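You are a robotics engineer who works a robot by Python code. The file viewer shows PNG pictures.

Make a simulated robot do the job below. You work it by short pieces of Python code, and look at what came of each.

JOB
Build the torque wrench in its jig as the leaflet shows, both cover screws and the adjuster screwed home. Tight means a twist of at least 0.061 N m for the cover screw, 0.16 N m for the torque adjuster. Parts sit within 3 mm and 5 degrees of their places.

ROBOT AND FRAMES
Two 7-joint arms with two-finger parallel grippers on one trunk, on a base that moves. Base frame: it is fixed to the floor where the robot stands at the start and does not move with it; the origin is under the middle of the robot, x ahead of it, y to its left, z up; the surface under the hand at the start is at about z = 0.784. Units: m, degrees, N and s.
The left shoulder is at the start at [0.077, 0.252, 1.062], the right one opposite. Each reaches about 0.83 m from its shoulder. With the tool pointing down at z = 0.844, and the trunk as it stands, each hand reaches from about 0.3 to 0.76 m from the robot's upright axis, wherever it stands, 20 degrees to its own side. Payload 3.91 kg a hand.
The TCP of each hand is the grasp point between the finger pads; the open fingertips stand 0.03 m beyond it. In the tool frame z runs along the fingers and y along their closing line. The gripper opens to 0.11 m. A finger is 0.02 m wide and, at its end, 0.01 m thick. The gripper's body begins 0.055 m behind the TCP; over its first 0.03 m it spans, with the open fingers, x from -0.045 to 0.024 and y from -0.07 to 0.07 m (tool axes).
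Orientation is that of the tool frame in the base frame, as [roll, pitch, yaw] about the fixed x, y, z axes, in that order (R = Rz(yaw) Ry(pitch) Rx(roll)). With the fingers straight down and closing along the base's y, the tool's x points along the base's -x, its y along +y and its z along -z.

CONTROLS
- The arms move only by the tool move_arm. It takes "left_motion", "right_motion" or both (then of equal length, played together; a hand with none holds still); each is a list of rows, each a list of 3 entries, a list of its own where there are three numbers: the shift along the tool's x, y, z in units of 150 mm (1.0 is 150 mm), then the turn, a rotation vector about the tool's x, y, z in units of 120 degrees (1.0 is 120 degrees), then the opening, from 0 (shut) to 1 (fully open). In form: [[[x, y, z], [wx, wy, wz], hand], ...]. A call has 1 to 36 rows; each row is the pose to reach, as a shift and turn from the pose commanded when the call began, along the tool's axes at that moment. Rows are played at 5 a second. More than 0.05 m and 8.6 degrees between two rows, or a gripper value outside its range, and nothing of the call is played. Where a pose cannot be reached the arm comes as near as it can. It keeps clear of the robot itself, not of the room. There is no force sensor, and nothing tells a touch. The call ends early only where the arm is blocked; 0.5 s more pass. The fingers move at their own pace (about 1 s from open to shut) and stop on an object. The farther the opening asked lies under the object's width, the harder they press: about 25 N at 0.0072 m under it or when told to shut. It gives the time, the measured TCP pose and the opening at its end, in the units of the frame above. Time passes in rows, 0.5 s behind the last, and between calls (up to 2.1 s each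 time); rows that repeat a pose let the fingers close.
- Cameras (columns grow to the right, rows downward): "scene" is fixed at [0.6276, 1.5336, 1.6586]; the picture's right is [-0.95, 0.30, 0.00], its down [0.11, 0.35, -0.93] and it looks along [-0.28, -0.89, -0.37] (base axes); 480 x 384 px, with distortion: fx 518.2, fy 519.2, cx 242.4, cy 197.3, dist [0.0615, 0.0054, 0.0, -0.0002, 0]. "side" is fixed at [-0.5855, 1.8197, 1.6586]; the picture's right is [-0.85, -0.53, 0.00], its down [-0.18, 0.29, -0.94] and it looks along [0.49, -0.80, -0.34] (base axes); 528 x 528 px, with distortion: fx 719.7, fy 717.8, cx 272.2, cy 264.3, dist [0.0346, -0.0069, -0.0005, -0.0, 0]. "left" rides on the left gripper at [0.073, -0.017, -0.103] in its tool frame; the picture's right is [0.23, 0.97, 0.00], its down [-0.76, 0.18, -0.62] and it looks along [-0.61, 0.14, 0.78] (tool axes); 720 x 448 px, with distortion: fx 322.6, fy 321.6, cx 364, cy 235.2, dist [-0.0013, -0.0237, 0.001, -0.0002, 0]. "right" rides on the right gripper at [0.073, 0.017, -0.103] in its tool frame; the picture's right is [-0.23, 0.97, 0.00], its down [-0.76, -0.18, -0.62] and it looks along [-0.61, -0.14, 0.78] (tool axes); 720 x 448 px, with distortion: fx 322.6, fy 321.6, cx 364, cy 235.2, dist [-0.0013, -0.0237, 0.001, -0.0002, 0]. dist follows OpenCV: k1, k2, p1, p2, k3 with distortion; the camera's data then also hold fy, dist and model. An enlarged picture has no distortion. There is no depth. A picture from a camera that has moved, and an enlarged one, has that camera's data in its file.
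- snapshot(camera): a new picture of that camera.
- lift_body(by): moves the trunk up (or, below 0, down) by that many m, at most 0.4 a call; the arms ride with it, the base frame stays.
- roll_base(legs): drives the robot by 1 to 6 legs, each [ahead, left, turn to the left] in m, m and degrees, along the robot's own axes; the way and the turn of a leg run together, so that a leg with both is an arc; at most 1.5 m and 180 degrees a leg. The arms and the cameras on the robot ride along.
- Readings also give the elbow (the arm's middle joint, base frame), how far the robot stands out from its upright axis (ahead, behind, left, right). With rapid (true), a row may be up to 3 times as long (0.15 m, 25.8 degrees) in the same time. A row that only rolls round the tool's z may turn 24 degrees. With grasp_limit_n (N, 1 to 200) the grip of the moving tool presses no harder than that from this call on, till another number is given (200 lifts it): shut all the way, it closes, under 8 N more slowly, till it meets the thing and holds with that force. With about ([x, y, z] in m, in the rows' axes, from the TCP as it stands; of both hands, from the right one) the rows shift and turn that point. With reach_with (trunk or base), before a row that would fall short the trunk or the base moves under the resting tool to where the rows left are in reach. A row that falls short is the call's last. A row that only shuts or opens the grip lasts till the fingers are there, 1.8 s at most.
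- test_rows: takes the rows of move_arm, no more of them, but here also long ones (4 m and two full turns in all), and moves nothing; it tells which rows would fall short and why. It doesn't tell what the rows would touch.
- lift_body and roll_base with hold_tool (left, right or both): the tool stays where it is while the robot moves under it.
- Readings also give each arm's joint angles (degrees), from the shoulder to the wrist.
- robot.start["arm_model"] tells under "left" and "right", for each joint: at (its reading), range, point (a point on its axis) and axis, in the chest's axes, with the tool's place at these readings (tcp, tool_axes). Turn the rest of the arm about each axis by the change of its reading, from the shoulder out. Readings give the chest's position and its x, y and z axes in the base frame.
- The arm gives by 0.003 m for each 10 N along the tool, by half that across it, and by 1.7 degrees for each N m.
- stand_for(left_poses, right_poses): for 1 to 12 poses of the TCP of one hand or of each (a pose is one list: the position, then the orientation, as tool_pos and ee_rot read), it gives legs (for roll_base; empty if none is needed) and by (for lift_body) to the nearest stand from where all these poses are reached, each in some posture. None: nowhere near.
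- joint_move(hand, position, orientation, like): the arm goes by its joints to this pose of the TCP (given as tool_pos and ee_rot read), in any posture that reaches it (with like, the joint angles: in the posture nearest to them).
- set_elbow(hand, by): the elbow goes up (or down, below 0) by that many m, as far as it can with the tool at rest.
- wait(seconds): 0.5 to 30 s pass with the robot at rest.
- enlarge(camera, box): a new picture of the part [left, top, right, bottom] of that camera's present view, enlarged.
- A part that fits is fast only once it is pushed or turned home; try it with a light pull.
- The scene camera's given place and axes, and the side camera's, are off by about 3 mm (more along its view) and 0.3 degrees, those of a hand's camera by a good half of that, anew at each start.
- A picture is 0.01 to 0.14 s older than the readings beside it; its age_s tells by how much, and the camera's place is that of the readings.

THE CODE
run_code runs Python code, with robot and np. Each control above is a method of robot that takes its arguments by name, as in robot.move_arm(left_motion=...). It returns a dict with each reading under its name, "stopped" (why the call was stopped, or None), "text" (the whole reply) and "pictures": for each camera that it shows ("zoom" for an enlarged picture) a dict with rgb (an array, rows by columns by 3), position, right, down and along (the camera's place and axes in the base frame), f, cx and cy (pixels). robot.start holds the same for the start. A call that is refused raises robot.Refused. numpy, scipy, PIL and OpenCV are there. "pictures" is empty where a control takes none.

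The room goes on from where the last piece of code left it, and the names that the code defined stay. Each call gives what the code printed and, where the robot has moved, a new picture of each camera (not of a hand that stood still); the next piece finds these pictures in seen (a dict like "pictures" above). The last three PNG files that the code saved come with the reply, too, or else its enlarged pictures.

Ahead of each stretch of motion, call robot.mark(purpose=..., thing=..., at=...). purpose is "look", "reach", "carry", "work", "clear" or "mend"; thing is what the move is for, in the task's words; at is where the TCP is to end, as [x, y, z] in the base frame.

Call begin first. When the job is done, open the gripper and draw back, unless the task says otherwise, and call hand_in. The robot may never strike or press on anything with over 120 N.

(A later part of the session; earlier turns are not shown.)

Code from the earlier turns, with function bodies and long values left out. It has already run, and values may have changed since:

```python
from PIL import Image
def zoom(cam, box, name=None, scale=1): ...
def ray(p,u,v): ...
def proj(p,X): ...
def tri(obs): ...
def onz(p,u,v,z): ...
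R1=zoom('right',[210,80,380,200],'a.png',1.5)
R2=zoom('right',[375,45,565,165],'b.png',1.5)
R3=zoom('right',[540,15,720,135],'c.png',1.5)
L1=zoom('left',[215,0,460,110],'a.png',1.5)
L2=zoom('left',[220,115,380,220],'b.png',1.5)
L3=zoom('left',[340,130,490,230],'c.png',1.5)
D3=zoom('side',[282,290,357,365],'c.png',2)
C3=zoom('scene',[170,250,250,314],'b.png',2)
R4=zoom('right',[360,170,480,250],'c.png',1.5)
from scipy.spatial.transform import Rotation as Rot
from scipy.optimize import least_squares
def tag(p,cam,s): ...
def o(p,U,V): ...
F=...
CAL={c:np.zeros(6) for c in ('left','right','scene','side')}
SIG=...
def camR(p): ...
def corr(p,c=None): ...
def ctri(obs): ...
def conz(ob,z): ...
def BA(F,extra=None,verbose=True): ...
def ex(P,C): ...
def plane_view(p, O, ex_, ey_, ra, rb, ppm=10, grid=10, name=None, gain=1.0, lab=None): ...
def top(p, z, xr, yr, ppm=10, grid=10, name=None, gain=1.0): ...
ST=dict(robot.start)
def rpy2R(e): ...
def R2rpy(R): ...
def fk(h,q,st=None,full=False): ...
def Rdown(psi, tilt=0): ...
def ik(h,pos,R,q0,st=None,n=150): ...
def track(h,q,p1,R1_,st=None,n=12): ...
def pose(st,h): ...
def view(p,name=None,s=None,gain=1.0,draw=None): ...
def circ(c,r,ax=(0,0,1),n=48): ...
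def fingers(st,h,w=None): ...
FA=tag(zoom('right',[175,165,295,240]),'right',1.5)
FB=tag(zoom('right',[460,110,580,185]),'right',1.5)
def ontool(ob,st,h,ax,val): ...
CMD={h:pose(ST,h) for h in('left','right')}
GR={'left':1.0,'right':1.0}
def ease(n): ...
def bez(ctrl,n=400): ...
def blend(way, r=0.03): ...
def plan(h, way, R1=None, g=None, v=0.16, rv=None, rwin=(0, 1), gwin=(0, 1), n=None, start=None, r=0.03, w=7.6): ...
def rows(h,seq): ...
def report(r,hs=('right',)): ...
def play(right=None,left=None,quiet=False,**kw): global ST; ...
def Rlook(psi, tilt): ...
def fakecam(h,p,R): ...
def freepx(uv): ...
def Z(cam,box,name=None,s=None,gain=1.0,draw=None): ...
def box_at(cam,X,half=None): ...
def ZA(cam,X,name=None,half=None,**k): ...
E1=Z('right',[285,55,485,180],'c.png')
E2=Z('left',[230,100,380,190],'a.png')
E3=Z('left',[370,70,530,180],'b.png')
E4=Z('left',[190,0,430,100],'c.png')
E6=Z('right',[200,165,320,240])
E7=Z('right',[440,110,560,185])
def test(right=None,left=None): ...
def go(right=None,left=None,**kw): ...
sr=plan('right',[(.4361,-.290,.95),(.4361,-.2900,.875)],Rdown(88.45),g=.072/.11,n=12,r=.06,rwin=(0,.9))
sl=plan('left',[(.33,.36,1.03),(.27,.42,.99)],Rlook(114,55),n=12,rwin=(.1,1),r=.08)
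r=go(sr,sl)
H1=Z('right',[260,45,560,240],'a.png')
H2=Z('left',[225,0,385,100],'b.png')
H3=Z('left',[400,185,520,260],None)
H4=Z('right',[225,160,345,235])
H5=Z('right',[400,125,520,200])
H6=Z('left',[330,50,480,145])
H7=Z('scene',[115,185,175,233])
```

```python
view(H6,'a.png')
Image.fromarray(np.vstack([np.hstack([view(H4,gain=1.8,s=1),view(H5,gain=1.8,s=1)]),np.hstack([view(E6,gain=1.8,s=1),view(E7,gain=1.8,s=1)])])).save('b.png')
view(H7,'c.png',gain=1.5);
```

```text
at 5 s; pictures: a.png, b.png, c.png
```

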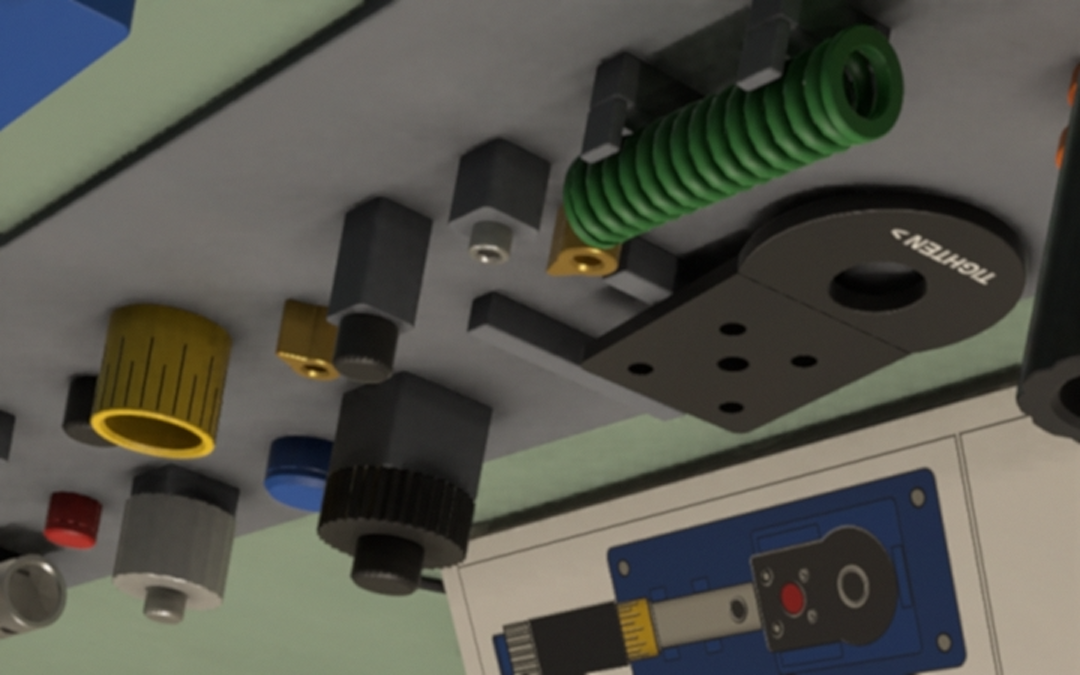

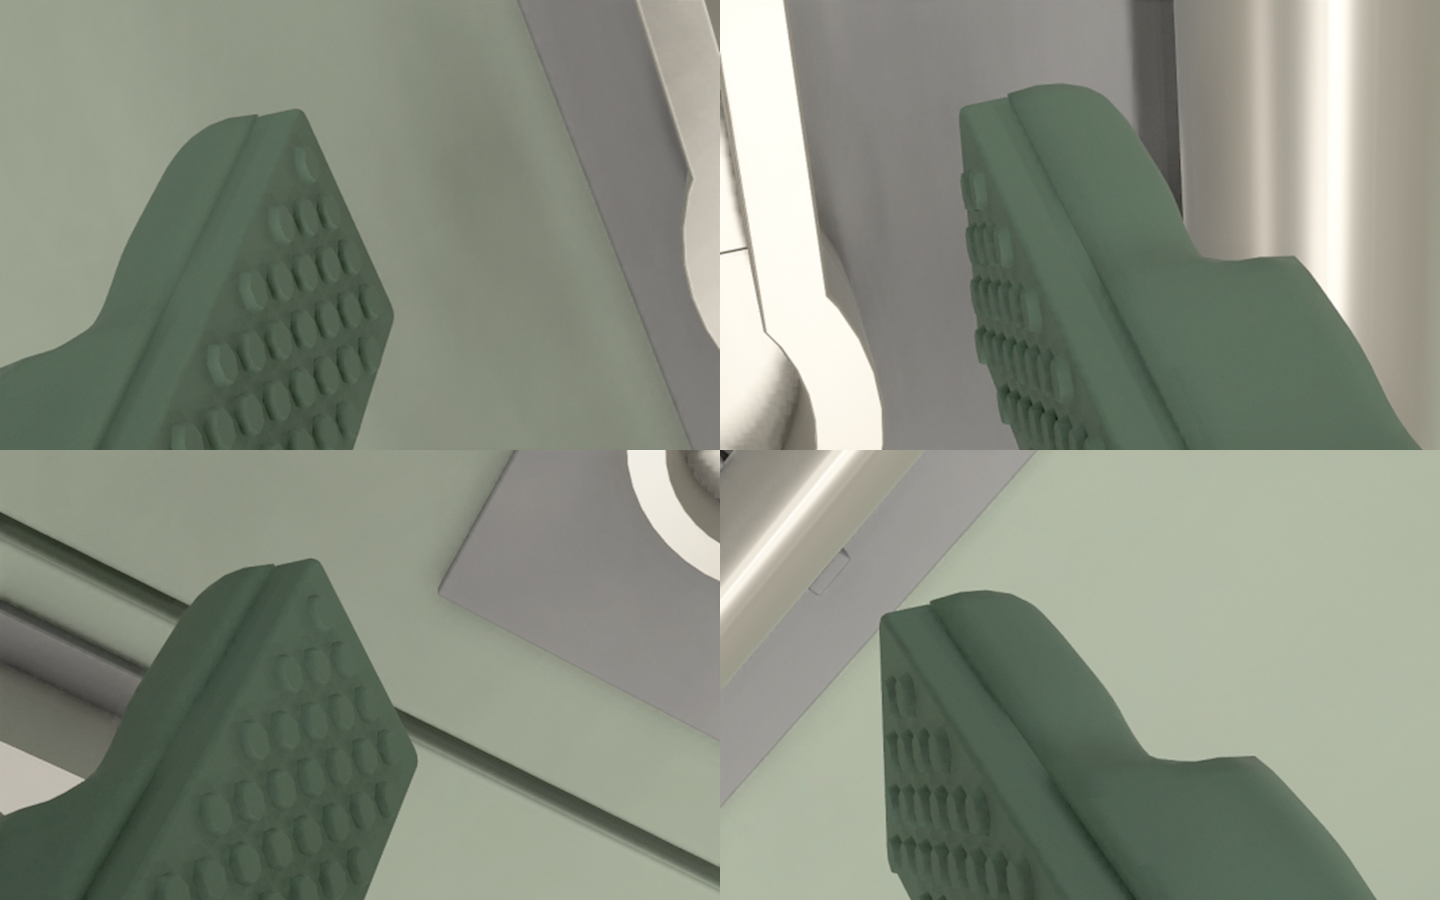

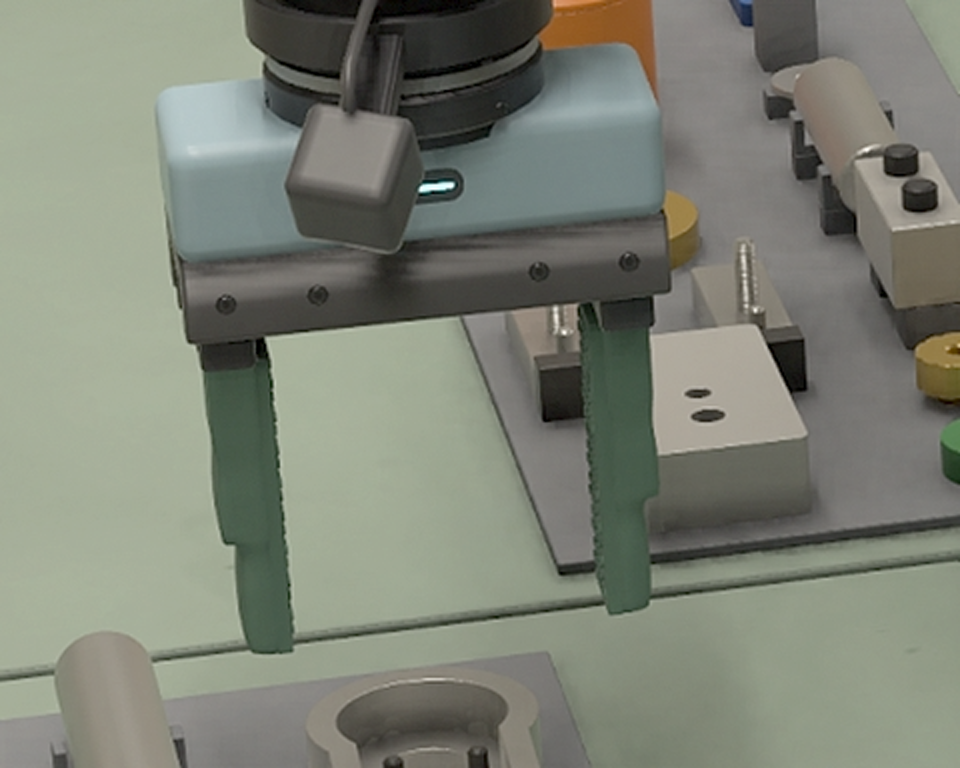

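```python
STA={}
for p in (R1,R2,R3,R4,L1,L2,L3,FA,FB): p['st']=robot.start
def sid(p): return (p['cam'],)+tuple(np.round(p['position'],4)) if p['cam'] in('left','right') else None
def corr(p,c=None,d=None):
    if c is None:c=CAL[p['cam']]
    if d is None:d=STA.get(sid(p),np.zeros(6))
    R=camR(p);q=dict(p)
    pos=np.array(p['position'])+R@c[:3];R2_=R@Rot.from_rotvec(c[3:]).as_matrix()
    if np.any(d):
        piv=np.array(p['st'][p['cam']+'_tool_pos']) if 'st' in p else pos
        D=Rot.from_rotvec(d[3:]).as_matrix();pos=piv+D@(pos-piv)+d[:3];R2_=D@R2_
    q['position']=pos;q['right'],q['down'],q['along']=R2_.T
    return q
def tpose(p):
    # the fitted TCP pose for the station of picture p
    pos,R=pose(p['st'],p['cam']);d=STA.get(sid(p),np.zeros(6))
    R=camR(p)@CT[p['cam']]
    return pos+d[:3],Rot.from_rotvec(d[3:]).as_matrix()@R
CT={h:np.mean([camR(p).T@pose(p['st'],h)[1] for p in ps],0) for h,ps in(('right',[R1,E1,H1]),('left',[L1,E2,H2]))}
CT={h:Rot.from_matrix(M).as_matrix() for h,M in CT.items()}
for p in (R1,E1,H1): print((np.array(p['position'])-p['st']['right_tool_pos'])@tpose(p)[1]*1000)
from scipy.sparse import lil_matrix
SP,SR=.0006,np.radians(.07)
def BA(F,extra=None,verbose=True,show=None):
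    F={k:v for k,v in F.items() if len(v)>1}
    names=list(F);cams=list(CAL);stas=sorted({sid(p) for v in F.values() for p,_,_ in v if sid(p)})
    n0=24+6*len(stas)
    x0=np.concatenate([CAL[c] for c in cams]+[STA.get(s,np.zeros(6)) for s in stas]+[ctri(F[k])[0] for k in names])
    pics={}
    for i,k in enumerate(names):
        for p,u,v in F[k]: pics.setdefault(id(p),[p,[],[]]);pics[id(p)][1].append(i);pics[id(p)][2].append((u,v))
    def res(x):
        C={c:x[6*i:6*i+6] for i,c in enumerate(cams)};D={s:x[24+6*i:30+6*i] for i,s in enumerate(stas)};X=x[n0:].reshape(-1,3)
        r=[]
        for p,ii,uv in pics.values():
            r.append(((proj(corr(p,C[p['cam']],D.get(sid(p),np.zeros(6))),X[ii])-uv)*p.get('s',1)/1.2).ravel())
        for c in cams: r+= [C[c][:3]/SIG[c][0],C[c][3:]/SIG[c][1]]
        for s in stas: r+= [D[s][:3]/SP,D[s][3:]/SR]
        if extra: r.append(np.array(extra(dict(zip(names,X)),C)))
        return np.concatenate(r)
    s=least_squares(res,x0,x_scale=1e-3,loss='soft_l1',f_scale=2,max_nfev=25);x=s.x
    for i,c in enumerate(cams):CAL[c]=x[6*i:6*i+6].copy()
    for i,s_ in enumerate(stas):STA[s_]=x[24+6*i:30+6*i].copy()
    P=dict(zip(names,x[n0:].reshape(-1,3).copy()))
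    if verbose:
        for c in cams:print(c,np.round(CAL[c][:3]*1000,2),np.round(np.degrees(CAL[c][3:]),3))
        for s_ in stas:print(s_[0],np.round(s_[1:],3),np.round(STA[s_][:3]*1000,2),np.round(np.degrees(STA[s_][3:]),3))
        for k in (show or names):print(k,np.round(P[k]*1000,1),ctri(F[k])[1])
    return P
def add(p,**kw):
    for k,(U,V) in kw.items(): F.setdefault(k,[]).append(o(p,U,V))
add(E1,h_s1=(351,331),h_s2=(467,411),h_pin1=(288,461),h_pin2=(376,518),h_tanghole=(490,254),tubehole=(974,273),h_floor=(255,572))
add(H1,h_s1=(293,257),h_s2=(456,217),h_pin1=(351,412),h_pin2=(468,387),h_tanghole=(333,58),h_floor=(442,502),h_sel=(394,298))
add(R1,h_floor=(288,245),h_sel=(454,209));add(E1,h_sel=(366,410))
add(E2,ring=(172,257),pawl1=(427,287),pin=(632,252),screw2=(860,197),pawl2=(910,275),gear=(349,571),cov_s1=(819,444),cov_s2=(853,540),cov_sel=(907,485),cov_p1=(947,441),cov_p2=(970,516))
add(E3,cov_big=(140,562),roller=(465,496),grip=(759,545))
add(E4,j_hole=(682,98),j_b2=(987,181))
add(H2,j_b2=(897,72),j_b4=(143,380));add(D3,j_b4=(909,309))
add(H6,ring=(153,433),pawl1=(316,371),screw2=(489,255),pawl2=(589,263),cov_s1=(640,369),cov_s2=(731,407),cov_sel=(733,364),cov_p1=(733,329),cov_p2=(804,361),cov_big=(878,286))
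# jig rails (top corners) and fork posts
add(H2,r_end_a=(492,303),r_end_b=(680,371),rn_a=(331,363),rn_b=(268,447),rf_a=(620,485),rf_b=(533,553))
add(D3,r_end_a=(397,411),r_end_b=(275,380),rn_a=(554,350),rn_b=(658,281),rf_a=(326,296),rf_b=(437,229))
add(C3,r_end_a=(555,424),r_end_b=(447,440),rn_a=(549,336),rn_b=(508,261),rf_a=(363,367),rf_b=(325,289))
add(L1,r_end_a=(903,262),r_end_b=(867,398),rn_a=(727,150),rn_b=(535,101),rf_a=(671,398),rf_b=(498,353))
def ex(P,C):
    e=[(P['j_b1'][2]-P[k][2])/.00015 for k in('j_b2','j_b3','j_b4')]+[(P['screw1'][2]-P['screw2'][2])/.00015,(P['pawl1'][2]-P['pawl2'][2])/.00015,(P['h_s1'][2]-P['h_s2'][2])/.00015]
    return e
P=BA(F,ex)
def tooltri(obs):
    A=np.zeros((3,3));b=np.zeros(3);L=[]
    for (p,u,v),sgn in obs:
        pos,R=tpose(p);oo,d=ray(corr(p),u,v);oo=(oo-pos)@R-[0,sgn*p['st']['right_gripper_width']/2,0];d=d@R
        M=np.eye(3)-np.outer(d,d);A+=M;b+=M@oo;L.append((oo,M))
    X=np.linalg.solve(A,b);return X*1000,[round(1000*np.linalg.norm(M@(X-oo)),2) for oo,M in L]
def o1(p,u,v): return (p,u,v)
print(tooltri([(o(FA,557,193),-1),(o1(E6,317,108),-1),(o1(H4,302,108),-1)]))
print(tooltri([(o(FA,719,492),-1),(o1(E6,418,312),-1),(o1(H4,395,315),-1)]))
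print(tooltri([(o(FB,240,212),1),(o1(E7,162,164),1),(o1(H5,240,108),1)]))
```

```text
[  72.8014   18.2874 -105.0629]
[  74.6956   15.7075 -103.1348]
[  73.2522   16.3747 -102.6462]
left [-0.6   0.68  2.33] [ 0.094 -0.202  0.077]
right [0.97 0.33 4.69] [ 0.052 -0.005 -0.107]
scene [-1.15 -2.13 -3.7 ] [0.163 0.289 0.024]
side [ 0.37 -1.25 -0.25] [-0.072 -0.049  0.11 ]
left [0.2   0.528 0.99 ] [ 0.35 -0.04 -0.24] [ 0.034 -0.125  0.029]
left [0.207 0.29  1.138] [-0.23 -0.74  0.62] [-0.073 -0.01  -0.021]
left [0.253 0.15  1.208] [ 0.1   0.46 -0.27] [-0.036  0.056  0.049]
right [ 0.326 -0.149  1.218] [-0.11  0.49 -0.17] [ 0.005  0.037 -0.008]
right [ 0.38  -0.177  1.124] [ 0.21 -0.25  0.02] [-0.021 -0.01   0.015]
right [ 0.456 -0.218  0.98 ] [-0.39 -0.02 -0.08] [-0.002  0.007  0.002]
screw1 [445.4 -94.  802.2] [0.04, 0.21, 0.23]
screw2 [445.5 149.9 802.2] [0.11, 0.13, 0.17, 0.08, 0.08, 0.05, 0.14]
pawl1 [466.   54.1 796.9] [0.21, 0.06, 0.25, 0.37, 0.12, 0.21, 0.19, 0.06]
pawl2 [466.6 153.5 796.9] [0.2, 0.17, 0.39, 0.18, 0.16, 0.29, 0.24]
pin [445.3 110.1 815.5] [0.4, 0.05, 0.09, 0.16, 0.39]
gear [510.2  29.6 830.7] [0.3, 0.46, 0.39, 0.24, 0.26, 0.54]
cov_big [515.6 183.4 791.2] [0.05, 0.06, 0.25, 0.18, 0.03]
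cov_sel [517.3 141.7 796.8] [0.04, 0.06, 0.06, 0.07, 0.12, 0.03]
cov_p1 [507.  152.1 795.5] [0.23, 0.16, 0.1, 0.27, 0.18, 0.05]
cov_p2 [527.1 152.9 795.4] [0.18, 0.17, 0.21, 0.08, 0.09, 0.14]
cov_s1 [505.  126.2 798.8] [0.24, 0.25, 0.05, 0.19, 0.15, 0.12]
cov_s2 [531.1 127.2 798.7] [0.3, 0.19, 0.14, 0.14, 0.23]
ring [447.5  11.7 809.8] [0.09, 0.09, 0.06, 0.32, 0.09, 0.32]
puck [455.2 -41.3 797.3] [0.22, 0.23, 0.39, 0.17]
adj [510.2 -90.8 824. ] [0.11, 0.33, 0.3]
knob [ 499.1 -142.4  796.3] [0.14, 0.14]
sel [ 445.4 -133.9  816.7] [0.12, 0.03, 0.1]
roller [489.8 259.6 799.6] [0.13, 0.22, 0.06, 0.27]
plunger [501.6 313.  815.5] [0.28, 0.14, 0.32]
grip [448.1 314.2 863.9] [0.13, 0.12, 0.13, 0.08]
tubehole [ 509.3 -201.6  815.5] [0.11, 0.34, 0.3, 0.07]
h_s1 [ 427.2 -272.2  803.8] [0.09, 0.01, 0.03, 0.08]
h_s2 [ 453.1 -272.8  803.8] [0.08, 0.06, 0.08, 0.07]
h_pin1 [ 429.5 -298.1  807.5] [0.09, 0.18, 0.04, 0.08]
h_pin2 [ 449.5 -298.7  807.1] [0.17, 0.06, 0.05, 0.16]
h_tanghole [ 440.8 -247.5  802.2] [0.13, 0.02, 0.11, 0.04]
j_hole [298.2 184.  830. ] [0.14, 0.03, 0.32, 0.2]
j_b1 [265.3 234.2 792.8] [0.1, 0.25, 0.29]
j_b2 [331.5 234.1 792.9] [0.15, 0.03, 0.16, 0.18, 0.17]
j_b3 [331.6  21.  792.8] [0.07, 0.07]
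matc [398.4 350.7 783.3] [0.22, 0.22]
h_floor [ 438.9 -329.9  788.1] [0.09, 0.01, 0.09]
h_sel [ 439.7 -287.8  789.1] [0.09, 0.09, 0.01]
j_b4 [265.4  20.9 792.8] [0.14, 0.14]
r_end_a [284.8 212.4 838.4] [0.49, 0.46, 0.45, 0.38]
r_end_b [312.7 213.1 837.5] [1.74, 0.59, 0.99, 0.31]
rn_a [273.4 168.4 836.9] [0.29, 0.08, 0.33, 0.14]
rn_b [273.6 126.3 836.7] [0.35, 1.22, 0.35, 0.98]
rf_a [323.4 168.  836.6] [0.67, 1.8, 0.44, 0.91]
rf_b [323.2 126.2 836.7] [0.08, 0.14, 0.24, 0.17]
(array([ 8.1376, -4.8705, 35.234 ]), [np.float64(1.39), np.float64(1.5), np.float64(0.39)])
(array([-12.5977,  -5.3012,  35.8935]), [np.float64(1.49), np.float64(1.53), np.float64(0.5)])
(array([17.5105, -3.397 , 14.7507]), [np.float64(1.51), np.float64(1.77), np.float64(0.53)])
at 5 s; pictures: none, as the robot has not moved
```

```python
OFF={'right':np.array([.073,.017,-.103]),'left':np.array([.073,-.017,-.103])}
def tpose(p,raw=False):
    R=camR(p)@CT[p['cam']];pos=np.array(p['position'])-R@OFF[p['cam']]
    if raw: return pos,R
    d=STA.get(sid(p),np.zeros(6));piv=np.array(p['st'][p['cam']+'_tool_pos']);D=Rot.from_rotvec(d[3:]).as_matrix()
    return piv+D@(pos-piv)+d[:3],D@R
cm=[pose(robot.start,'right')[0],np.array([0.4206,-0.2382,1.0193]),CMD['right'][0]]
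for p,c in zip((R1,E1,H1),cm):
    t,R=tpose(p,True);print('cam',(t-c)*1000,'read',(p['st']['right_tool_pos']-c)*1000,'fk',(fk('right',p['st']['right_joint angles'],p['st'])[0]-c)*1000,R2rpy(R))
for p in (L1,E2,H2):
    t,R=tpose(p,True);print('cam',(t)*1000,'read',(p['st']['left_tool_pos']-t)*1000,'fk',(fk('left',p['st']['left_joint angles'],p['st'])[0]-t)*1000,R2rpy(R))
print(tooltri([(o(FA,557,193),-1),(o1(E6,317,108),-1),(o1(H4,302,108),-1)]))
print(tooltri([(o(FA,719,492),-1),(o1(E6,418,312),-1),(o1(H4,395,315),-1)]))
print(tooltri([(o(FB,240,212),1),(o1(E7,162,164),1),(o1(H5,240,108),1)]))
for i in range(3):
    s=robot.snapshot(camera='right');print(s['pictures']['right']['position'],s.get('right_tool_pos'),s['pictures']['right']['along'])
```

```text
cam [0.2041 1.285  2.0639] read [0. 0. 0.] fk [ 1.1614 -0.7647  1.0435] [179.9422  -0.0935 179.9064]
cam [ 0.481  -0.9714  1.2459] read [ 2.6 -1.2  1.1] fk [ 1.0465 -0.7205  1.7808] [179.9371  -0.4225 136.505 ]
cam [0.3809 0.471  2.0493] read [1.  0.2 2.4] fk [0.5619 0.3388 1.6245] [-179.8788   -0.384    88.4886]
cam [ 325.9598  166.5736 1104.4837] read [ 0.4402 -1.4736 -1.6837] fk [ 0.8442 -1.8072 -1.3859] [ 179.9676   -0.0204 -179.988 ]
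cam [ 304.0647  255.3597 1063.0839] read [ 0.1353 -0.1597  0.9161] fk [-0.2503 -0.794   0.9695] [-171.8658   19.0002  159.1576]
cam [266.7667 419.3392 990.8234] read [ 1.2333 -0.7392 -1.9234] fk [ 1.4784 -0.5285 -1.2786] [179.6033  54.9249 113.723 ]
(array([10.0213, -1.9206, 30.472 ]), [np.float64(0.05), np.float64(0.07), np.float64(0.03)])
(array([-9.3656, -1.9074, 30.2433]), [np.float64(0.06), np.float64(0.09), np.float64(0.03)])
(array([10.4471, -0.0913, 29.482 ]), [np.float64(0.04), np.float64(0.07), np.float64(0.04)])
[ 0.4556 -0.2177  0.9805] None [-0.1592 -0.599  -0.7848]
[ 0.4556 -0.2177  0.9805] None [-0.1592 -0.599  -0.7848]
[ 0.4556 -0.2177  0.9805] None [-0.1592 -0.599  -0.7848]
at 5 s; pictures: none, as the robot has not moved
```

```python
FO=[(o(FA,557,193),1,-1),(o1(E6,317,108),1,-1),(o1(H4,302,108),1,-1),(o(FA,719,492),-1,-1),(o1(E6,418,312),-1,-1),(o1(H4,395,315),-1,-1),(o(FB,240,212),1,1),(o1(E7,162,164),1,1),(o1(H5,240,108),1,1)]
def exf(C):
    e=[]
    for (p,u,v),sx,sy in FO:
        pos,R=tpose(p,True);X=pos+R@np.array([sx*.0097,sy*(p['st'][p['cam']+'_gripper_width']/2+.0009),.030])
        e+=list((proj(corr(p,C[p['cam']],np.zeros(6)),X)-[u,v])/3.0)
    return e
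def ex(P,C):
    e=[(P['j_b1'][2]-P[k][2])/.00015 for k in('j_b2','j_b3','j_b4')]+[(P['screw1'][2]-P['screw2'][2])/.00015,(P['pawl1'][2]-P['pawl2'][2])/.00015,(P['h_s1'][2]-P['h_s2'][2])/.00015]
    return e+exf(C)
for k in('r_end_b','rn_b','rf_a'):F.pop(k)
P=BA(F,ex);print(np.round(exf(CAL),1))
top(H1,P['h_s1'][2],(405,475),(-365,-235),9,10,'a.png');
```

```text
left [-0.45  0.45  2.59] [ 0.035 -0.197  0.052]
right [2.01 0.56 4.8 ] [ 0.047 -0.036 -0.139]
scene [-0.56 -2.83 -3.35] [0.139 0.254 0.026]
side [ 1.42 -2.08  0.04] [-0.088 -0.087  0.1  ]
left [0.2   0.528 0.99 ] [ 0.46  0.23 -0.48] [ 0.023 -0.137  0.025]
left [0.207 0.29  1.138] [-0.12 -0.87  0.68] [-0.06  -0.005 -0.021]
left [0.253 0.15  1.208] [ 0.25  0.28 -0.34] [-0.041  0.049  0.056]
right [ 0.326 -0.149  1.218] [-0.09  0.07  0.04] [-0.004  0.029 -0.004]
right [ 0.38  -0.177  1.124] [ 0.04 -0.34  0.07] [-0.027 -0.001  0.016]
right [ 0.456 -0.218  0.98 ] [-0.57  0.49 -0.14] [0.005 0.009 0.004]
screw1 [445.9 -93.9 802.4] [0.03, 0.23, 0.24]
screw2 [445.9 149.9 802.4] [0.1, 0.12, 0.18, 0.06, 0.09, 0.06, 0.13]
pawl1 [466.4  54.2 797.1] [0.2, 0.07, 0.26, 0.38, 0.14, 0.2, 0.2, 0.12]
pawl2 [466.9 153.6 797.1] [0.2, 0.17, 0.38, 0.19, 0.17, 0.29, 0.23]
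pin [445.7 110.1 815.7] [0.39, 0.06, 0.07, 0.16, 0.38]
gear [510.6  29.8 830.9] [0.29, 0.49, 0.39, 0.25, 0.27, 0.51]
cov_big [516.  183.4 791.3] [0.06, 0.04, 0.26, 0.16, 0.05]
cov_sel [517.7 141.8 797. ] [0.05, 0.07, 0.05, 0.06, 0.14, 0.01]
cov_p1 [507.4 152.2 795.7] [0.22, 0.16, 0.08, 0.26, 0.19, 0.07]
cov_p2 [527.4 152.9 795.6] [0.17, 0.18, 0.2, 0.1, 0.1, 0.16]
cov_s1 [505.3 126.3 799. ] [0.23, 0.25, 0.06, 0.19, 0.14, 0.12]
cov_s2 [531.5 127.3 798.9] [0.29, 0.19, 0.14, 0.13, 0.24]
ring [448.   11.8 810. ] [0.1, 0.1, 0.04, 0.29, 0.09, 0.24]
puck [455.7 -41.1 797.5] [0.23, 0.24, 0.4, 0.16]
adj [510.7 -90.6 824.2] [0.1, 0.33, 0.3]
knob [ 499.6 -142.2  796.4] [0.14, 0.14]
sel [ 446.  -133.7  816.8] [0.12, 0.04, 0.08]
roller [490.1 259.5 799.7] [0.16, 0.21, 0.07, 0.28]
plunger [501.9 313.  815.7] [0.26, 0.12, 0.33]
grip [448.3 314.1 864.1] [0.09, 0.11, 0.12, 0.11]
tubehole [ 509.9 -201.5  815.6] [0.14, 0.33, 0.28, 0.05]
h_s1 [ 427.9 -272.1  803.8] [0.11, 0.02, 0.02, 0.1]
h_s2 [ 453.8 -272.7  803.8] [0.07, 0.04, 0.08, 0.06]
h_pin1 [ 430.2 -298.   807.5] [0.08, 0.19, 0.04, 0.09]
h_pin2 [ 450.2 -298.6  807.1] [0.17, 0.07, 0.05, 0.16]
h_tanghole [ 441.4 -247.5  802.2] [0.15, 0.03, 0.12, 0.04]
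j_hole [298.7 184.  830.2] [0.08, 0.03, 0.28, 0.21]
j_b1 [265.8 234.  792.9] [0.06, 0.21, 0.22]
j_b2 [331.9 234.1 792.9] [0.1, 0.09, 0.11, 0.19, 0.06]
j_b3 [332.1  21.1 792.9] [0.09, 0.09]
matc [398.8 350.5 783.5] [0.21, 0.21]
h_floor [ 439.5 -329.9  788.1] [0.09, 0.03, 0.12]
h_sel [ 440.4 -287.7  789.1] [0.09, 0.1, 0.01]
j_b4 [265.9  20.7 792.9] [0.15, 0.15]
r_end_a [285.2 212.3 838.4] [0.39, 0.38, 0.5, 0.38]
rn_a [273.9 168.3 837. ] [0.29, 0.17, 0.28, 0.12]
rf_b [323.6 126.2 836.8] [0.02, 0.21, 0.23, 0.15]
[ 0.1  0.2 -0.4  0.1  0.2  0.   0.2  0.   0.1 -0.6  0.3 -0.1 -0.3  0.2  0.4  0.2  0.1 -0. ]
at 5 s; pictures: a.png
```

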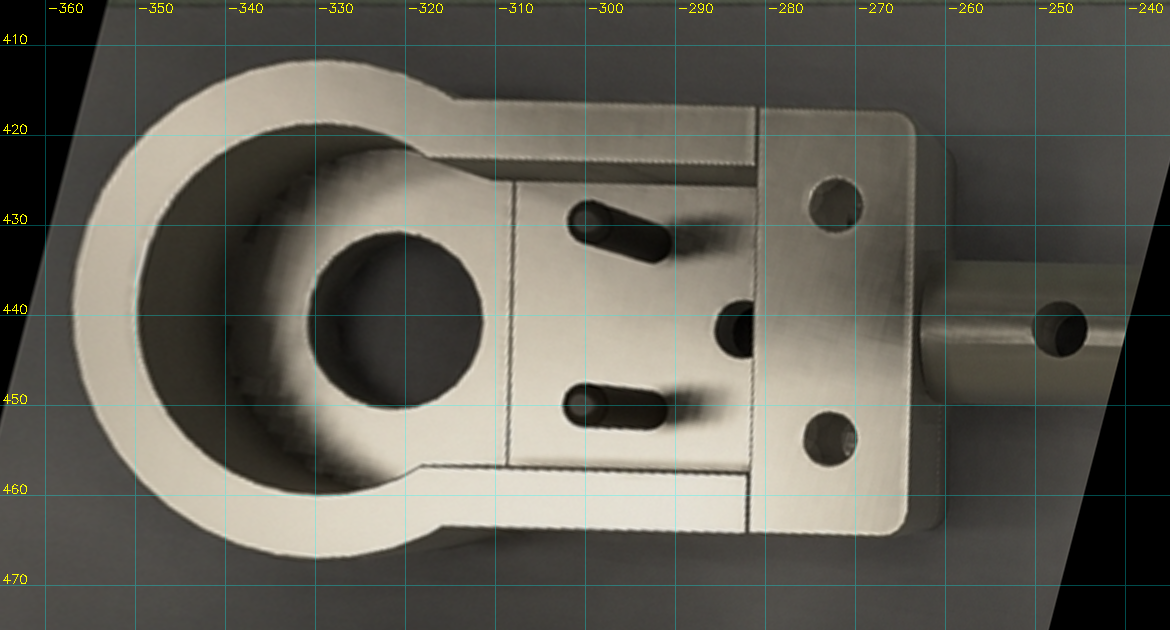

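```python
BIAS={'right':(np.zeros(3),np.eye(3)),'left':(np.zeros(3),np.eye(3))}
def setbias(p,h='right',verbose=True):
    t,R=tpose(p);BIAS[h]=(t-CMD[h][0],R@CMD[h][1].T)
    if verbose:print('true',np.round(t*1000,2),'bias',np.round(BIAS[h][0]*1000,2),np.round(np.degrees(Rot.from_matrix(BIAS[h][1]).as_rotvec()),2))
def cp(X,h='right'): return np.array(X,float)-BIAS[h][0]
def cR(R,h='right'): return BIAS[h][1].T@R
def last(seq): return seq[-1]
def hold(seq,g,n=1): p,R,_=seq[-1];return [(p,R,g)]*n
def here(h='right'): return [(CMD[h][0],CMD[h][1],GR[h])]
def W(mm): return mm/110.
setbias(H1)
s=plan('right',[cp((.4404,-.2897,.8227))],cR(Rdown(88.55)),g=W(60),v=.07)
s+=hold(s,W(60))+hold(s,0)
r=go(s)
K1=Z('right',[260,60,500,260],'a.png');K2=ZA('scene',(.44,-.29,.81),'b.png')
t,R=tpose(K1,True);print((t-CMD['right'][0])*1000,R2rpy(R))
```

```text
true [ 435.91 -289.04  876.91] bias [-0.19  0.96  1.91] [0.39 0.12 0.04]
right t 7.2 pos [ 441.2 -289.8  822.7] err [0.61 0.86 1.91] roterr [ 0.19 -0.07 -0.01] w 47.7 q [ 123   62 -100  121  -95   82  -30] stopped None
[-0.9749  1.6461  2.6963] [179.8595   0.2555  88.5639]
at 7 s; pictures: scene, right, side, a.png, b.png
```

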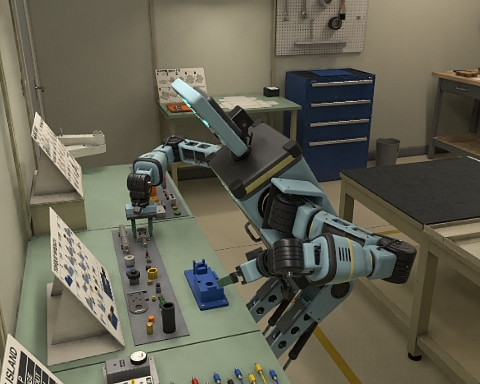

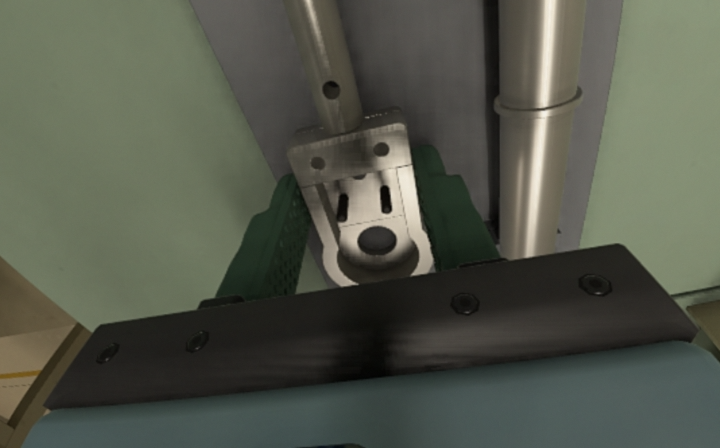

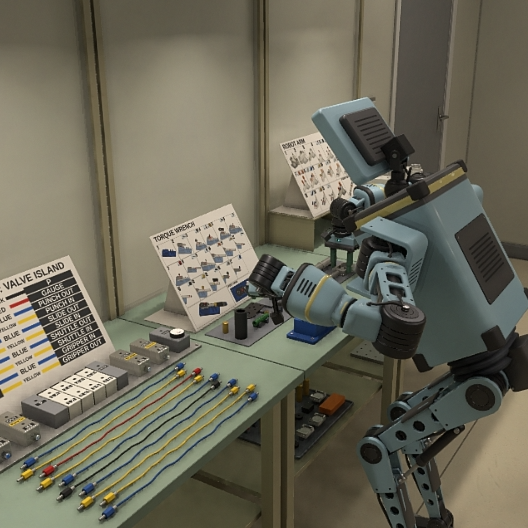

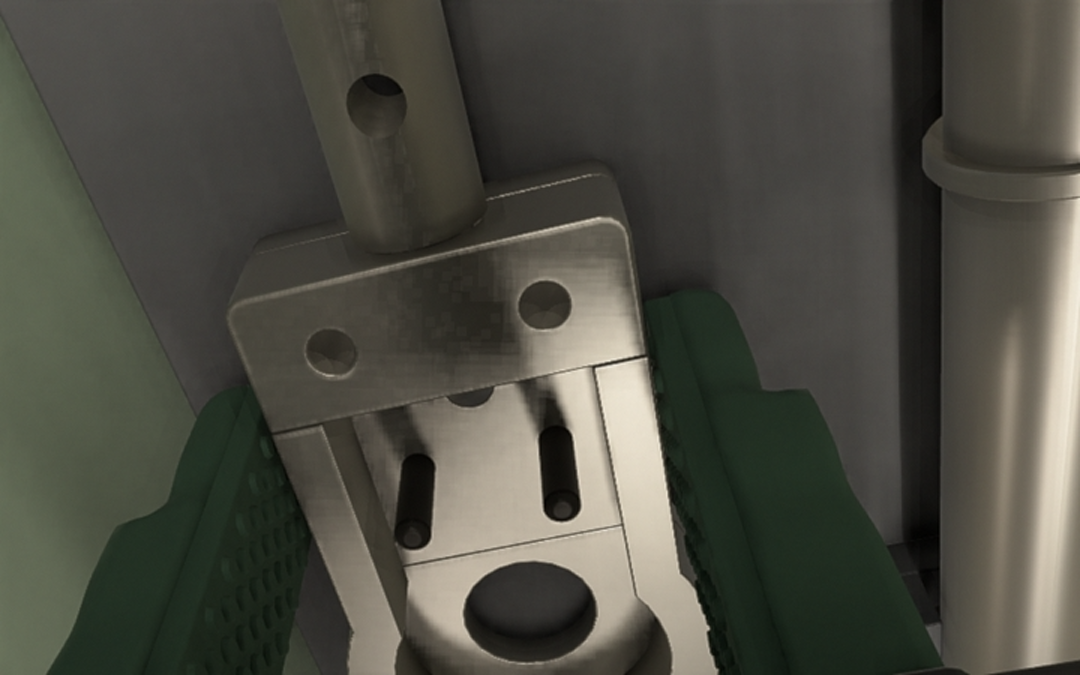

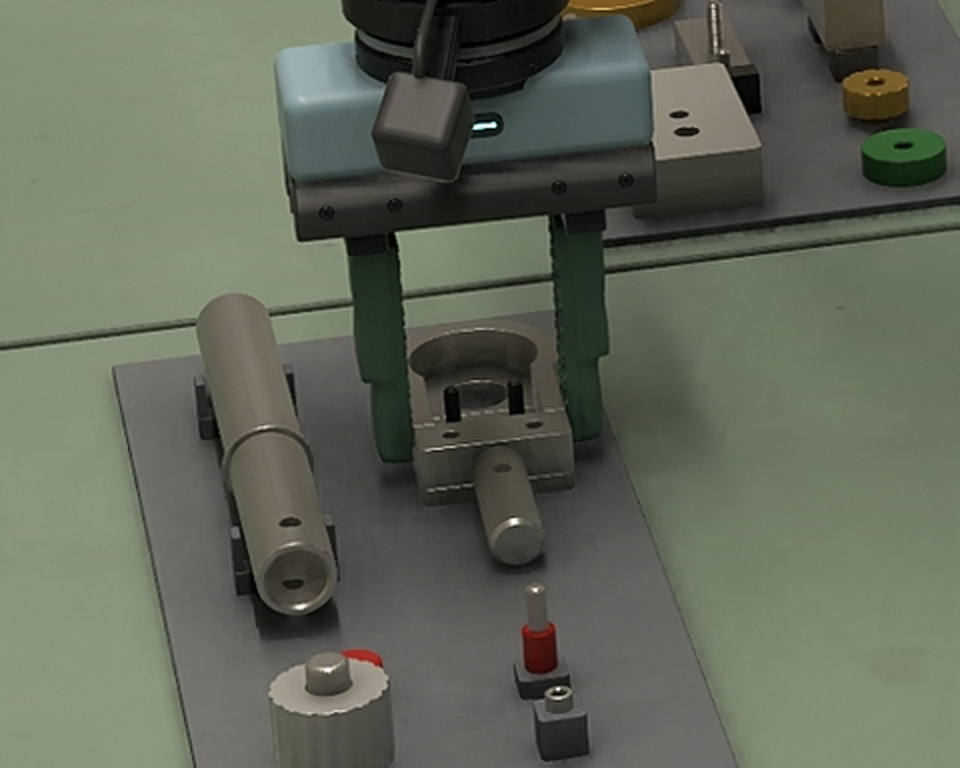

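```python
robot.mark(purpose='carry',thing='ratchet head',at=[.2987,.144,.869])
s=plan('right',[cp((.4404,-.2897,.93)),cp((.32,.10,.94)),cp((.2987,.144,.925)),cp((.2987,.144,.886))],rv=[0,0,np.radians(181.45)],rwin=(.08,.93),n=32,r=.06)
r=go(s)
K3=Z('right',[230,40,530,270],'a.png');K4=ZA('scene',(.2987,.15,.85),'b.png');K5=Z('left',[225,0,385,110],'c.png')
t,R=tpose(K3,True);print((t-CMD['right'][0])*1000,R2rpy(R))
```

```text
right 32 right hand would fall short: row 29, 30, 31, 32 (row 29: the arm would meet the robot's body; short by 0.002 m and 29.0 degrees; another posture of the arm reaches the last pose; with reach_with the robot looks for a place from which the rows are in reach)
Traceback (most recent call last):
  File "code29", line 3, in <module>
    r=go(s)
  File "code22", line 9, in go
    assert test(right,left),'not in reach'
           ~~~~^^^^^^^^^^^^
AssertionError: not in reach
at 7 s; pictures: scene, side
```

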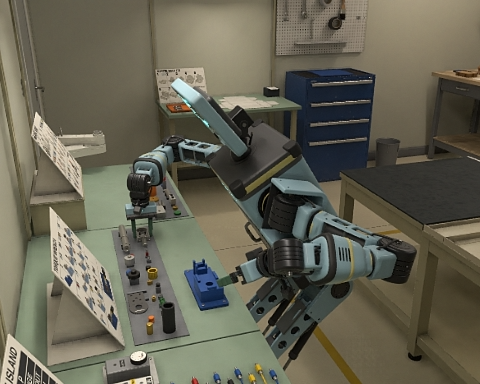

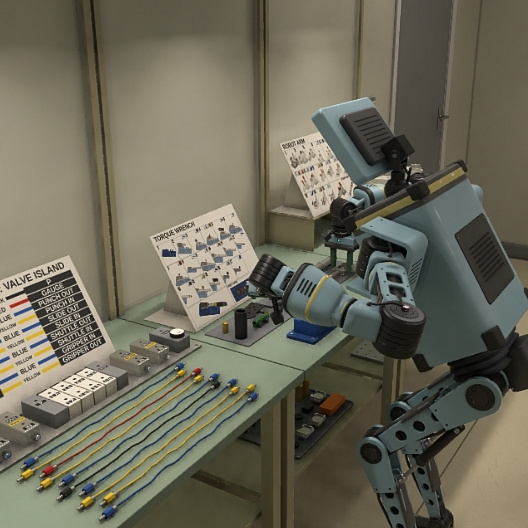

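```python
for way,rw in [([(.4404,-.2897,.93),(.36,.10,.93),(.2987,.144,.91),(.2987,.144,.886)],(.08,.75)),
               ([(.4404,-.2897,.91),(.38,.12,.91),(.2987,.144,.90),(.2987,.144,.886)],(.08,.8)),
               ([(.4404,-.2897,.91),(.36,.144,.90),(.2987,.144,.886)],(.08,.85))]:
    s=plan('right',[cp(w) for w in way],rv=[0,0,np.radians(181.45)],rwin=rw,n=35,r=.06)
    try: print(test(s))
    except Exception as e: print(e)
for ang in (0,90,120,150,170,181):
    s=plan('right',[cp(w) for w in [(.4404,-.2897,.91),(.36,.144,.90),(.2987,.144,.886)]],rv=[0,0,np.radians(ang)],rwin=(.08,.85),n=35,r=.06);print(ang,test(s))
```

```text
right 35 right hand would fall short: row 28, 29, 30, 31, 32, 33, 34, 35 (row 28: the arm would meet the robot's body; short by 0.012 m and 0.0 degrees; another posture of the arm reaches the last pose; with reach_with the robot looks for a place from which the rows are in reach)
False
right 35 right hand would fall short: row 29, 30, 31, 32, 33, 34, 35 (row 29: the arm would meet the robot's body; short by 0.017 m and 1.0 degrees; another posture of the arm reaches the last pose; with reach_with the robot looks for a place from which the rows are in reach)
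False
right 35 right hand would fall short: row 29, 30, 31, 32, 33, 34, 35 (row 29: the arm would meet the robot's body; short by 0.0 m and 8.0 degrees; another posture of the arm reaches the last pose; with reach_with the robot looks for a place from which the rows are in reach)
False
0 True
90 True
120 True
150 True
170 True
right 35 right hand would fall short: row 29, 30, 31, 32, 33, 34, 35 (row 29: the arm would meet the robot's body; short by 0.0 m and 8.0 degrees; another posture of the arm reaches the last pose; with reach_with the robot looks for a place from which the rows are in reach)
181 False
at 7 s; pictures: scene, side
```

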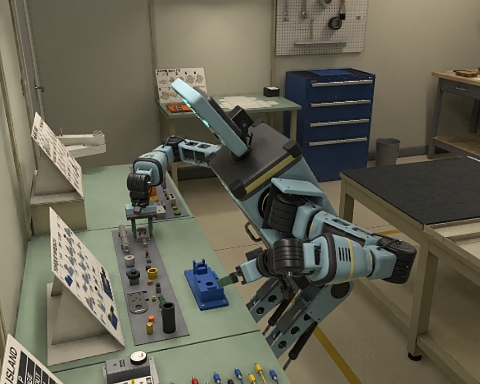

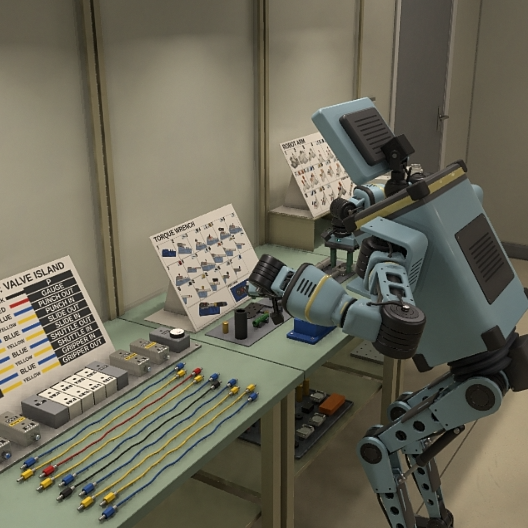

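```python
def tt(s,h='right'):
    if len(s)>36: s=[s[int(round(i))] for i in np.linspace(0,len(s)-1,36)]
    t=robot.test_rows(**{h+'_motion':rows(h,s)})['text'];return 'OK' if 'every row is in reach' in t else t[27:170]
for dx,dy in [(0,0),(-.02,0),(-.04,0),(-.06,0),(0,.06),(0,.12),(0,.17),(-.03,.08),(-.03,.16),(-.05,.16)]:
    T=np.array([.2987-dx,.144-dy,0])
    s=plan('right',[(.4404,-.2897,.92),T+[.02,-.03,.93],T+[0,0,.91],T+[0,0,.868]],rv=[0,0,np.radians(181.45)],rwin=(.08,.85),n=30,r=.06)
    s+=plan('right',[T+[0,0,.94]],start=s[-1],n=3)
    print(dx,dy,tt(s))
```

```text
0 0 : row 25, 26, 27, 28, 29, 30, 31, 32, 33 (row 25: the arm would meet the robot's body; short by 0.001 m and 11.0 degrees; another posture of th
-0.02 0 : row 25, 26, 27, 28, 29, 30, 31, 32, 33 (row 25: the arm would meet the robot's body; short by 0.001 m and 7.0 degrees; another posture of the
-0.04 0 : row 25, 26, 27, 28, 29, 30, 31, 32, 33 (row 25: the arm would meet the robot's body; short by 0.0 m and 4.0 degrees; another posture of the a
-0.06 0 : row 26, 27, 28, 29, 30, 31, 32, 33 (row 26: the arm would meet the robot's body; short by 0.02 m and 1.0 degrees; another posture of the arm 
0 0.06 : row 25, 26, 27, 28, 29, 30, 31, 32, 33 (row 25: joint 1, 7 at its end (1 is at the shoulder); short by 0.002 m and 9.0 degrees; another postu
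0 0.12 : row 25, 26, 27, 28, 29, 30, 31, 32, 33 (row 25: joint 1, 7 at its end (1 is at the shoulder); short by 0.002 m and 11.0 degrees; another post
0 0.17 : row 25, 26, 27, 28, 29, 30, 31, 32, 33 (row 25: joint 1, 7 at its end (1 is at the shoulder); short by 0.002 m and 12.0 degrees; another post
-0.03 0.08 : row 25, 26, 27, 28, 29, 30, 31, 32, 33 (row 25: joint 1, 7 at its end (1 is at the shoulder); short by 0.001 m and 4.0 degrees; another postu
-0.03 0.16 : row 25, 26, 27, 28, 29, 30, 31, 32, 33 (row 25: joint 1, 7 at its end (1 is at the shoulder); short by 0.002 m and 6.0 degrees; another postu
-0.05 0.16 : row 26, 27, 28, 29, 30, 31, 32, 33 (row 26: joint 1, 7 at its end (1 is at the shoulder); short by 0.012 m and 2.0 degrees; another posture o
at 7 s; pictures: scene, side
```

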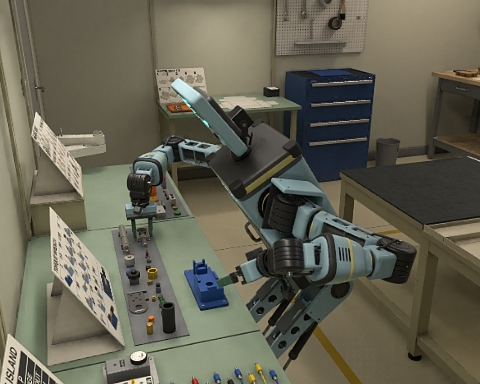

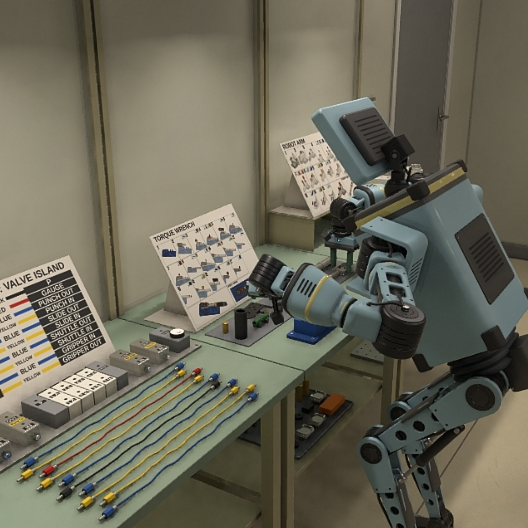

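```python
for dx,dy in [(0,0),(-.04,0),(-.04,.08),(-.04,.16)]:
  for a1 in (100,140):
    T=np.array([.2987-dx,.144-dy,0])
    s=plan('right',[(.4404,-.2897,.92),T+[.02,-.03,.92],T+[0,0,.91]],rv=[0,0,np.radians(a1)],rwin=(.08,1),n=20,r=.06)
    s+=plan('right',[T+[0,0,.90]],rv=[0,0,np.radians(181.45-a1)],start=s[-1],n=12)
    s+=plan('right',[T+[0,0,.868]],start=s[-1],n=2)
    s+=plan('right',[T+[0,0,.93]],start=s[-1],n=2)
    print(dx,dy,a1,tt(s))
q=np.array(ST['right_joint angles'])
for psi in (90,180,230,270):
    q,e=track('right',q,(.2987,.144,.9),Rdown(psi));print(psi,q.round(),e,fk('right',q,None,True)[2][3])
```

```text
0 0 100 : row 32, 33, 34, 35, 36 (row 32: the arm would meet the robot's body; short by 0.0 m and 31.0 degrees; another posture of the arm reaches the 
0 0 140 : row 31, 32, 33, 34, 35, 36 (row 31: the arm would meet the robot's body; short by 0.0 m and 31.0 degrees; another posture of the arm reaches 
-0.04 0 100 : row 32, 33, 34, 35, 36 (row 32: the arm would meet the robot's body; short by 0.0 m and 23.0 degrees; another posture of the arm reaches the 
-0.04 0 140 : row 31, 32, 33, 34, 35, 36 (row 31: the arm would meet the robot's body; short by 0.0 m and 24.0 degrees; another posture of the arm reaches 
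-0.04 0.08 100 : row 32, 33, 34, 35, 36 (row 32: the arm would meet the robot's body; short by 0.0 m and 6.0 degrees; another posture of the arm reaches the l
-0.04 0.08 140 : row 31, 32, 33, 34, 35, 36 (row 31: the arm would meet the robot's body; short by 0.0 m and 7.0 degrees; another posture of the arm reaches t
-0.04 0.16 100 : row 32, 33, 34, 35, 36 (row 32: joint 1, 7 at its end (1 is at the shoulder); short by 0.002 m and 6.0 degrees; another posture of the arm re
-0.04 0.16 140 : row 31, 32, 33, 34, 35, 36 (row 31: joint 1, 7 at its end (1 is at the shoulder); short by 0.001 m and 8.0 degrees; another posture of the ar
90 [128. -13. -89. 101. -85.  88.  23.] 7.545259044027963e-08 [ 0.3935 -0.1497  1.0955]
180 [126. -13. -88. 101. -86.  91. -66.] 5.193097376330049e-07 [ 0.3944 -0.1494  1.0833]
230 [ 125.  -13.  -87.  101.  -87.   92. -116.] 2.8068405336595003e-07 [ 0.3946 -0.1492  1.0785]
270 [ 124.  -13.  -87.  101.  -88.   92. -156.] 2.2133503312289985e-07 [ 0.3946 -0.1489  1.0754]
at 7 s; pictures: scene, side
```

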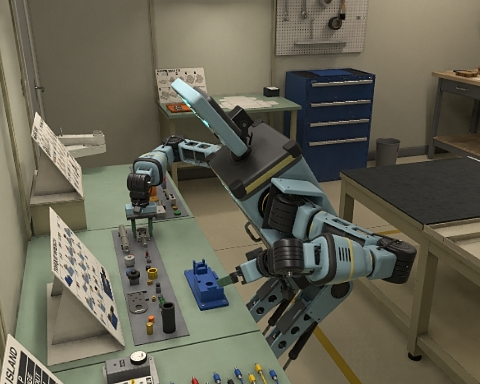

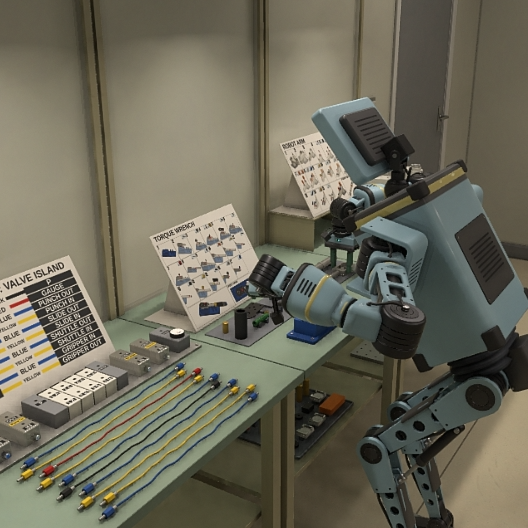

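```python
for z in (.886,.91):
  for a1,n2 in ((90,4),(130,3),(150,2),(160,1)):
    T=np.array([.2987,.144,0])
    s=plan('right',[(.4404,-.2897,.91),T+[.03,-.03,.91],T+[0,0,z]],rv=[0,0,np.radians(a1)],rwin=(.08,1),n=22,r=.06)
    p,R,g=s[-1]
    s+=[(p,R@Rot.from_euler('z',-(181.45-a1)*(k+1)/n2,degrees=True).as_matrix(),g) for k in range(n2)]
    s+=plan('right',[T+[0,0,.868]],start=s[-1],n=4)
    s+=plan('right',[T+[0,0,.92]],start=s[-1],n=3)
    print(z,a1,len(s),tt(s))
print(robot.stand_for(right_poses=[[.2987,.144,.87]+list(R2rpy(Rdown(270)))])['text'])
```

```text
0.886 90 33 : row 26, 27, 28, 29, 30, 31, 32, 33 (row 26: joint 6, 7 at its end (1 is at the shoulder); short by 0.002 m and 27.0 degrees; another posture 
0.886 130 32 : row 25, 26, 27, 28, 29, 30, 31, 32 (row 25: the arm would meet the robot's body; short by 0.0 m and 31.0 degrees; another posture of the arm 
0.886 150 31 : row 24, 25, 26, 27, 28, 29, 30, 31 (row 24: the arm would meet the robot's body; short by 0.0 m and 31.0 degrees; another posture of the arm 
0.886 160 30 : row 23, 24, 25, 26, 27, 28, 29, 30 (row 23: the arm would meet the robot's body; short by 0.0 m and 31.0 degrees; another posture of the arm 
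0.91 90 33 : row 26, 27, 28, 29, 30, 31, 32, 33 (row 26: the arm would meet the robot's body; short by 0.0 m and 31.0 degrees; another posture of the arm 
0.91 130 32 : row 25, 26, 27, 28, 29, 30, 31, 32 (row 25: the arm would meet the robot's body; short by 0.0 m and 31.0 degrees; another posture of the arm 
0.91 150 31 : row 24, 25, 26, 27, 28, 29, 30, 31 (row 24: the arm would meet the robot's body; short by 0.0 m and 31.0 degrees; another posture of the arm 
0.91 160 30 : row 23, 24, 25, 26, 27, 28, 29, 30 (row 23: the arm would meet the robot's body; short by 0.0 m and 30.0 degrees; another posture of the arm 
legs: []
by: 0.0
at 7 s; pictures: scene, side
```

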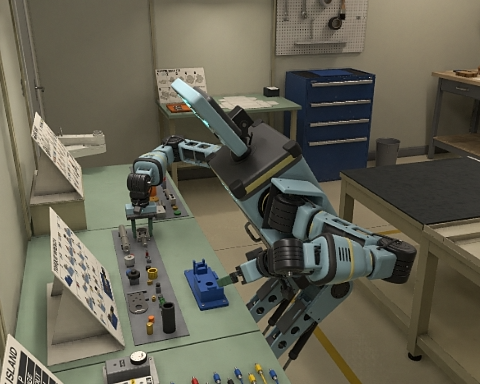

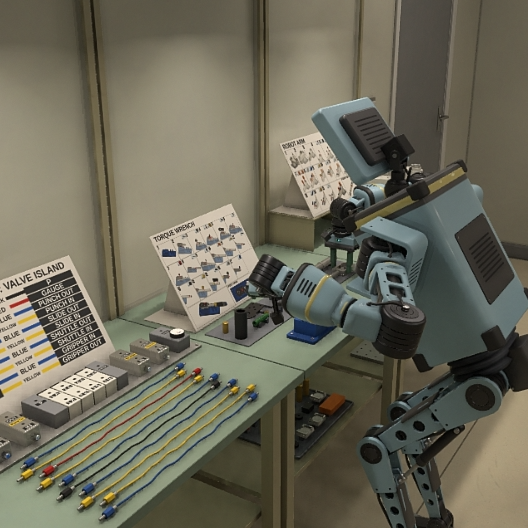

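```python
def rolltest(T,via=None,a1=60,a2=200,n2=10):
    T=np.array(T)
    s=plan('right',[(.4404,-.2897,.90)]+(via or [])+[T],rv=[0,0,np.radians(a1)],rwin=(.08,1),n=20,r=.06)
    p,R,g=s[-1]
    s+=[(p,R@Rot.from_euler('z',-(a2-a1)*(k+1)/n2,degrees=True).as_matrix(),g) for k in range(n2)]
    return robot.test_rows(right_motion=rows('right',s))['text']
for T in [(.44,-.289,.905),(.44,-.1,.9),(.44,.05,.9),(.44,.144,.9),(.36,.144,.9),(.33,.144,.9),(.2987,.144,.9),(.2987,.05,.9),(.2987,-.05,.9)]:
    print(T,rolltest(T,n2=14)[27:190])
```

```text
(0.44, -0.289, 0.905) : row 29, 30, 31, 32, 33 (row 29: joint 7 at its end (1 is at the shoulder); short by 0.001 m and 7.0 degrees; another posture of the arm reaches the last pose; wi
(0.44, -0.1, 0.9) : row 32, 33 (row 32: joint 7 at its end (1 is at the shoulder); short by 0.0 m and 12.0 degrees; another posture of the arm reaches the last pose; with reach_with
(0.44, 0.05, 0.9) : row 32 (row 32: joint 7 at its end (1 is at the shoulder); short by 0.0 m and 6.0 degrees; another posture of the arm reaches the last pose; with reach_with the 
(0.44, 0.144, 0.9) : row 32 (row 32: joint 7 at its end (1 is at the shoulder); short by 0.001 m and 8.0 degrees; another posture of the arm reaches the last pose; with reach_with th
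(0.36, 0.144, 0.9) : row 33, 34 (row 33: the arm would meet the robot's body; short by 0.0 m and 11.0 degrees; another posture of the arm reaches the last pose; with reach_with the r
(0.33, 0.144, 0.9) : row 33, 34 (row 33: the arm would meet the robot's body; short by 0.0 m and 17.0 degrees; another posture of the arm reaches the last pose; with reach_with the r
(0.2987, 0.144, 0.9) : row 33, 34 (row 33: the arm would meet the robot's body; short by 0.0 m and 23.0 degrees; another posture of the arm reaches the last pose; with reach_with the r
(0.2987, 0.05, 0.9) : row 33, 34 (row 33: joint 1, 7 at its end (1 is at the shoulder); short by 0.0 m and 8.0 degrees; another posture of the arm reaches the last pose; with reach_wi
(0.2987, -0.05, 0.9) : row 33, 34 (row 33: joint 1, 7 at its end (1 is at the shoulder); short by 0.002 m and 9.0 degrees; another posture of the arm reaches the last pose; with reach_
at 7 s; pictures: scene, side
```

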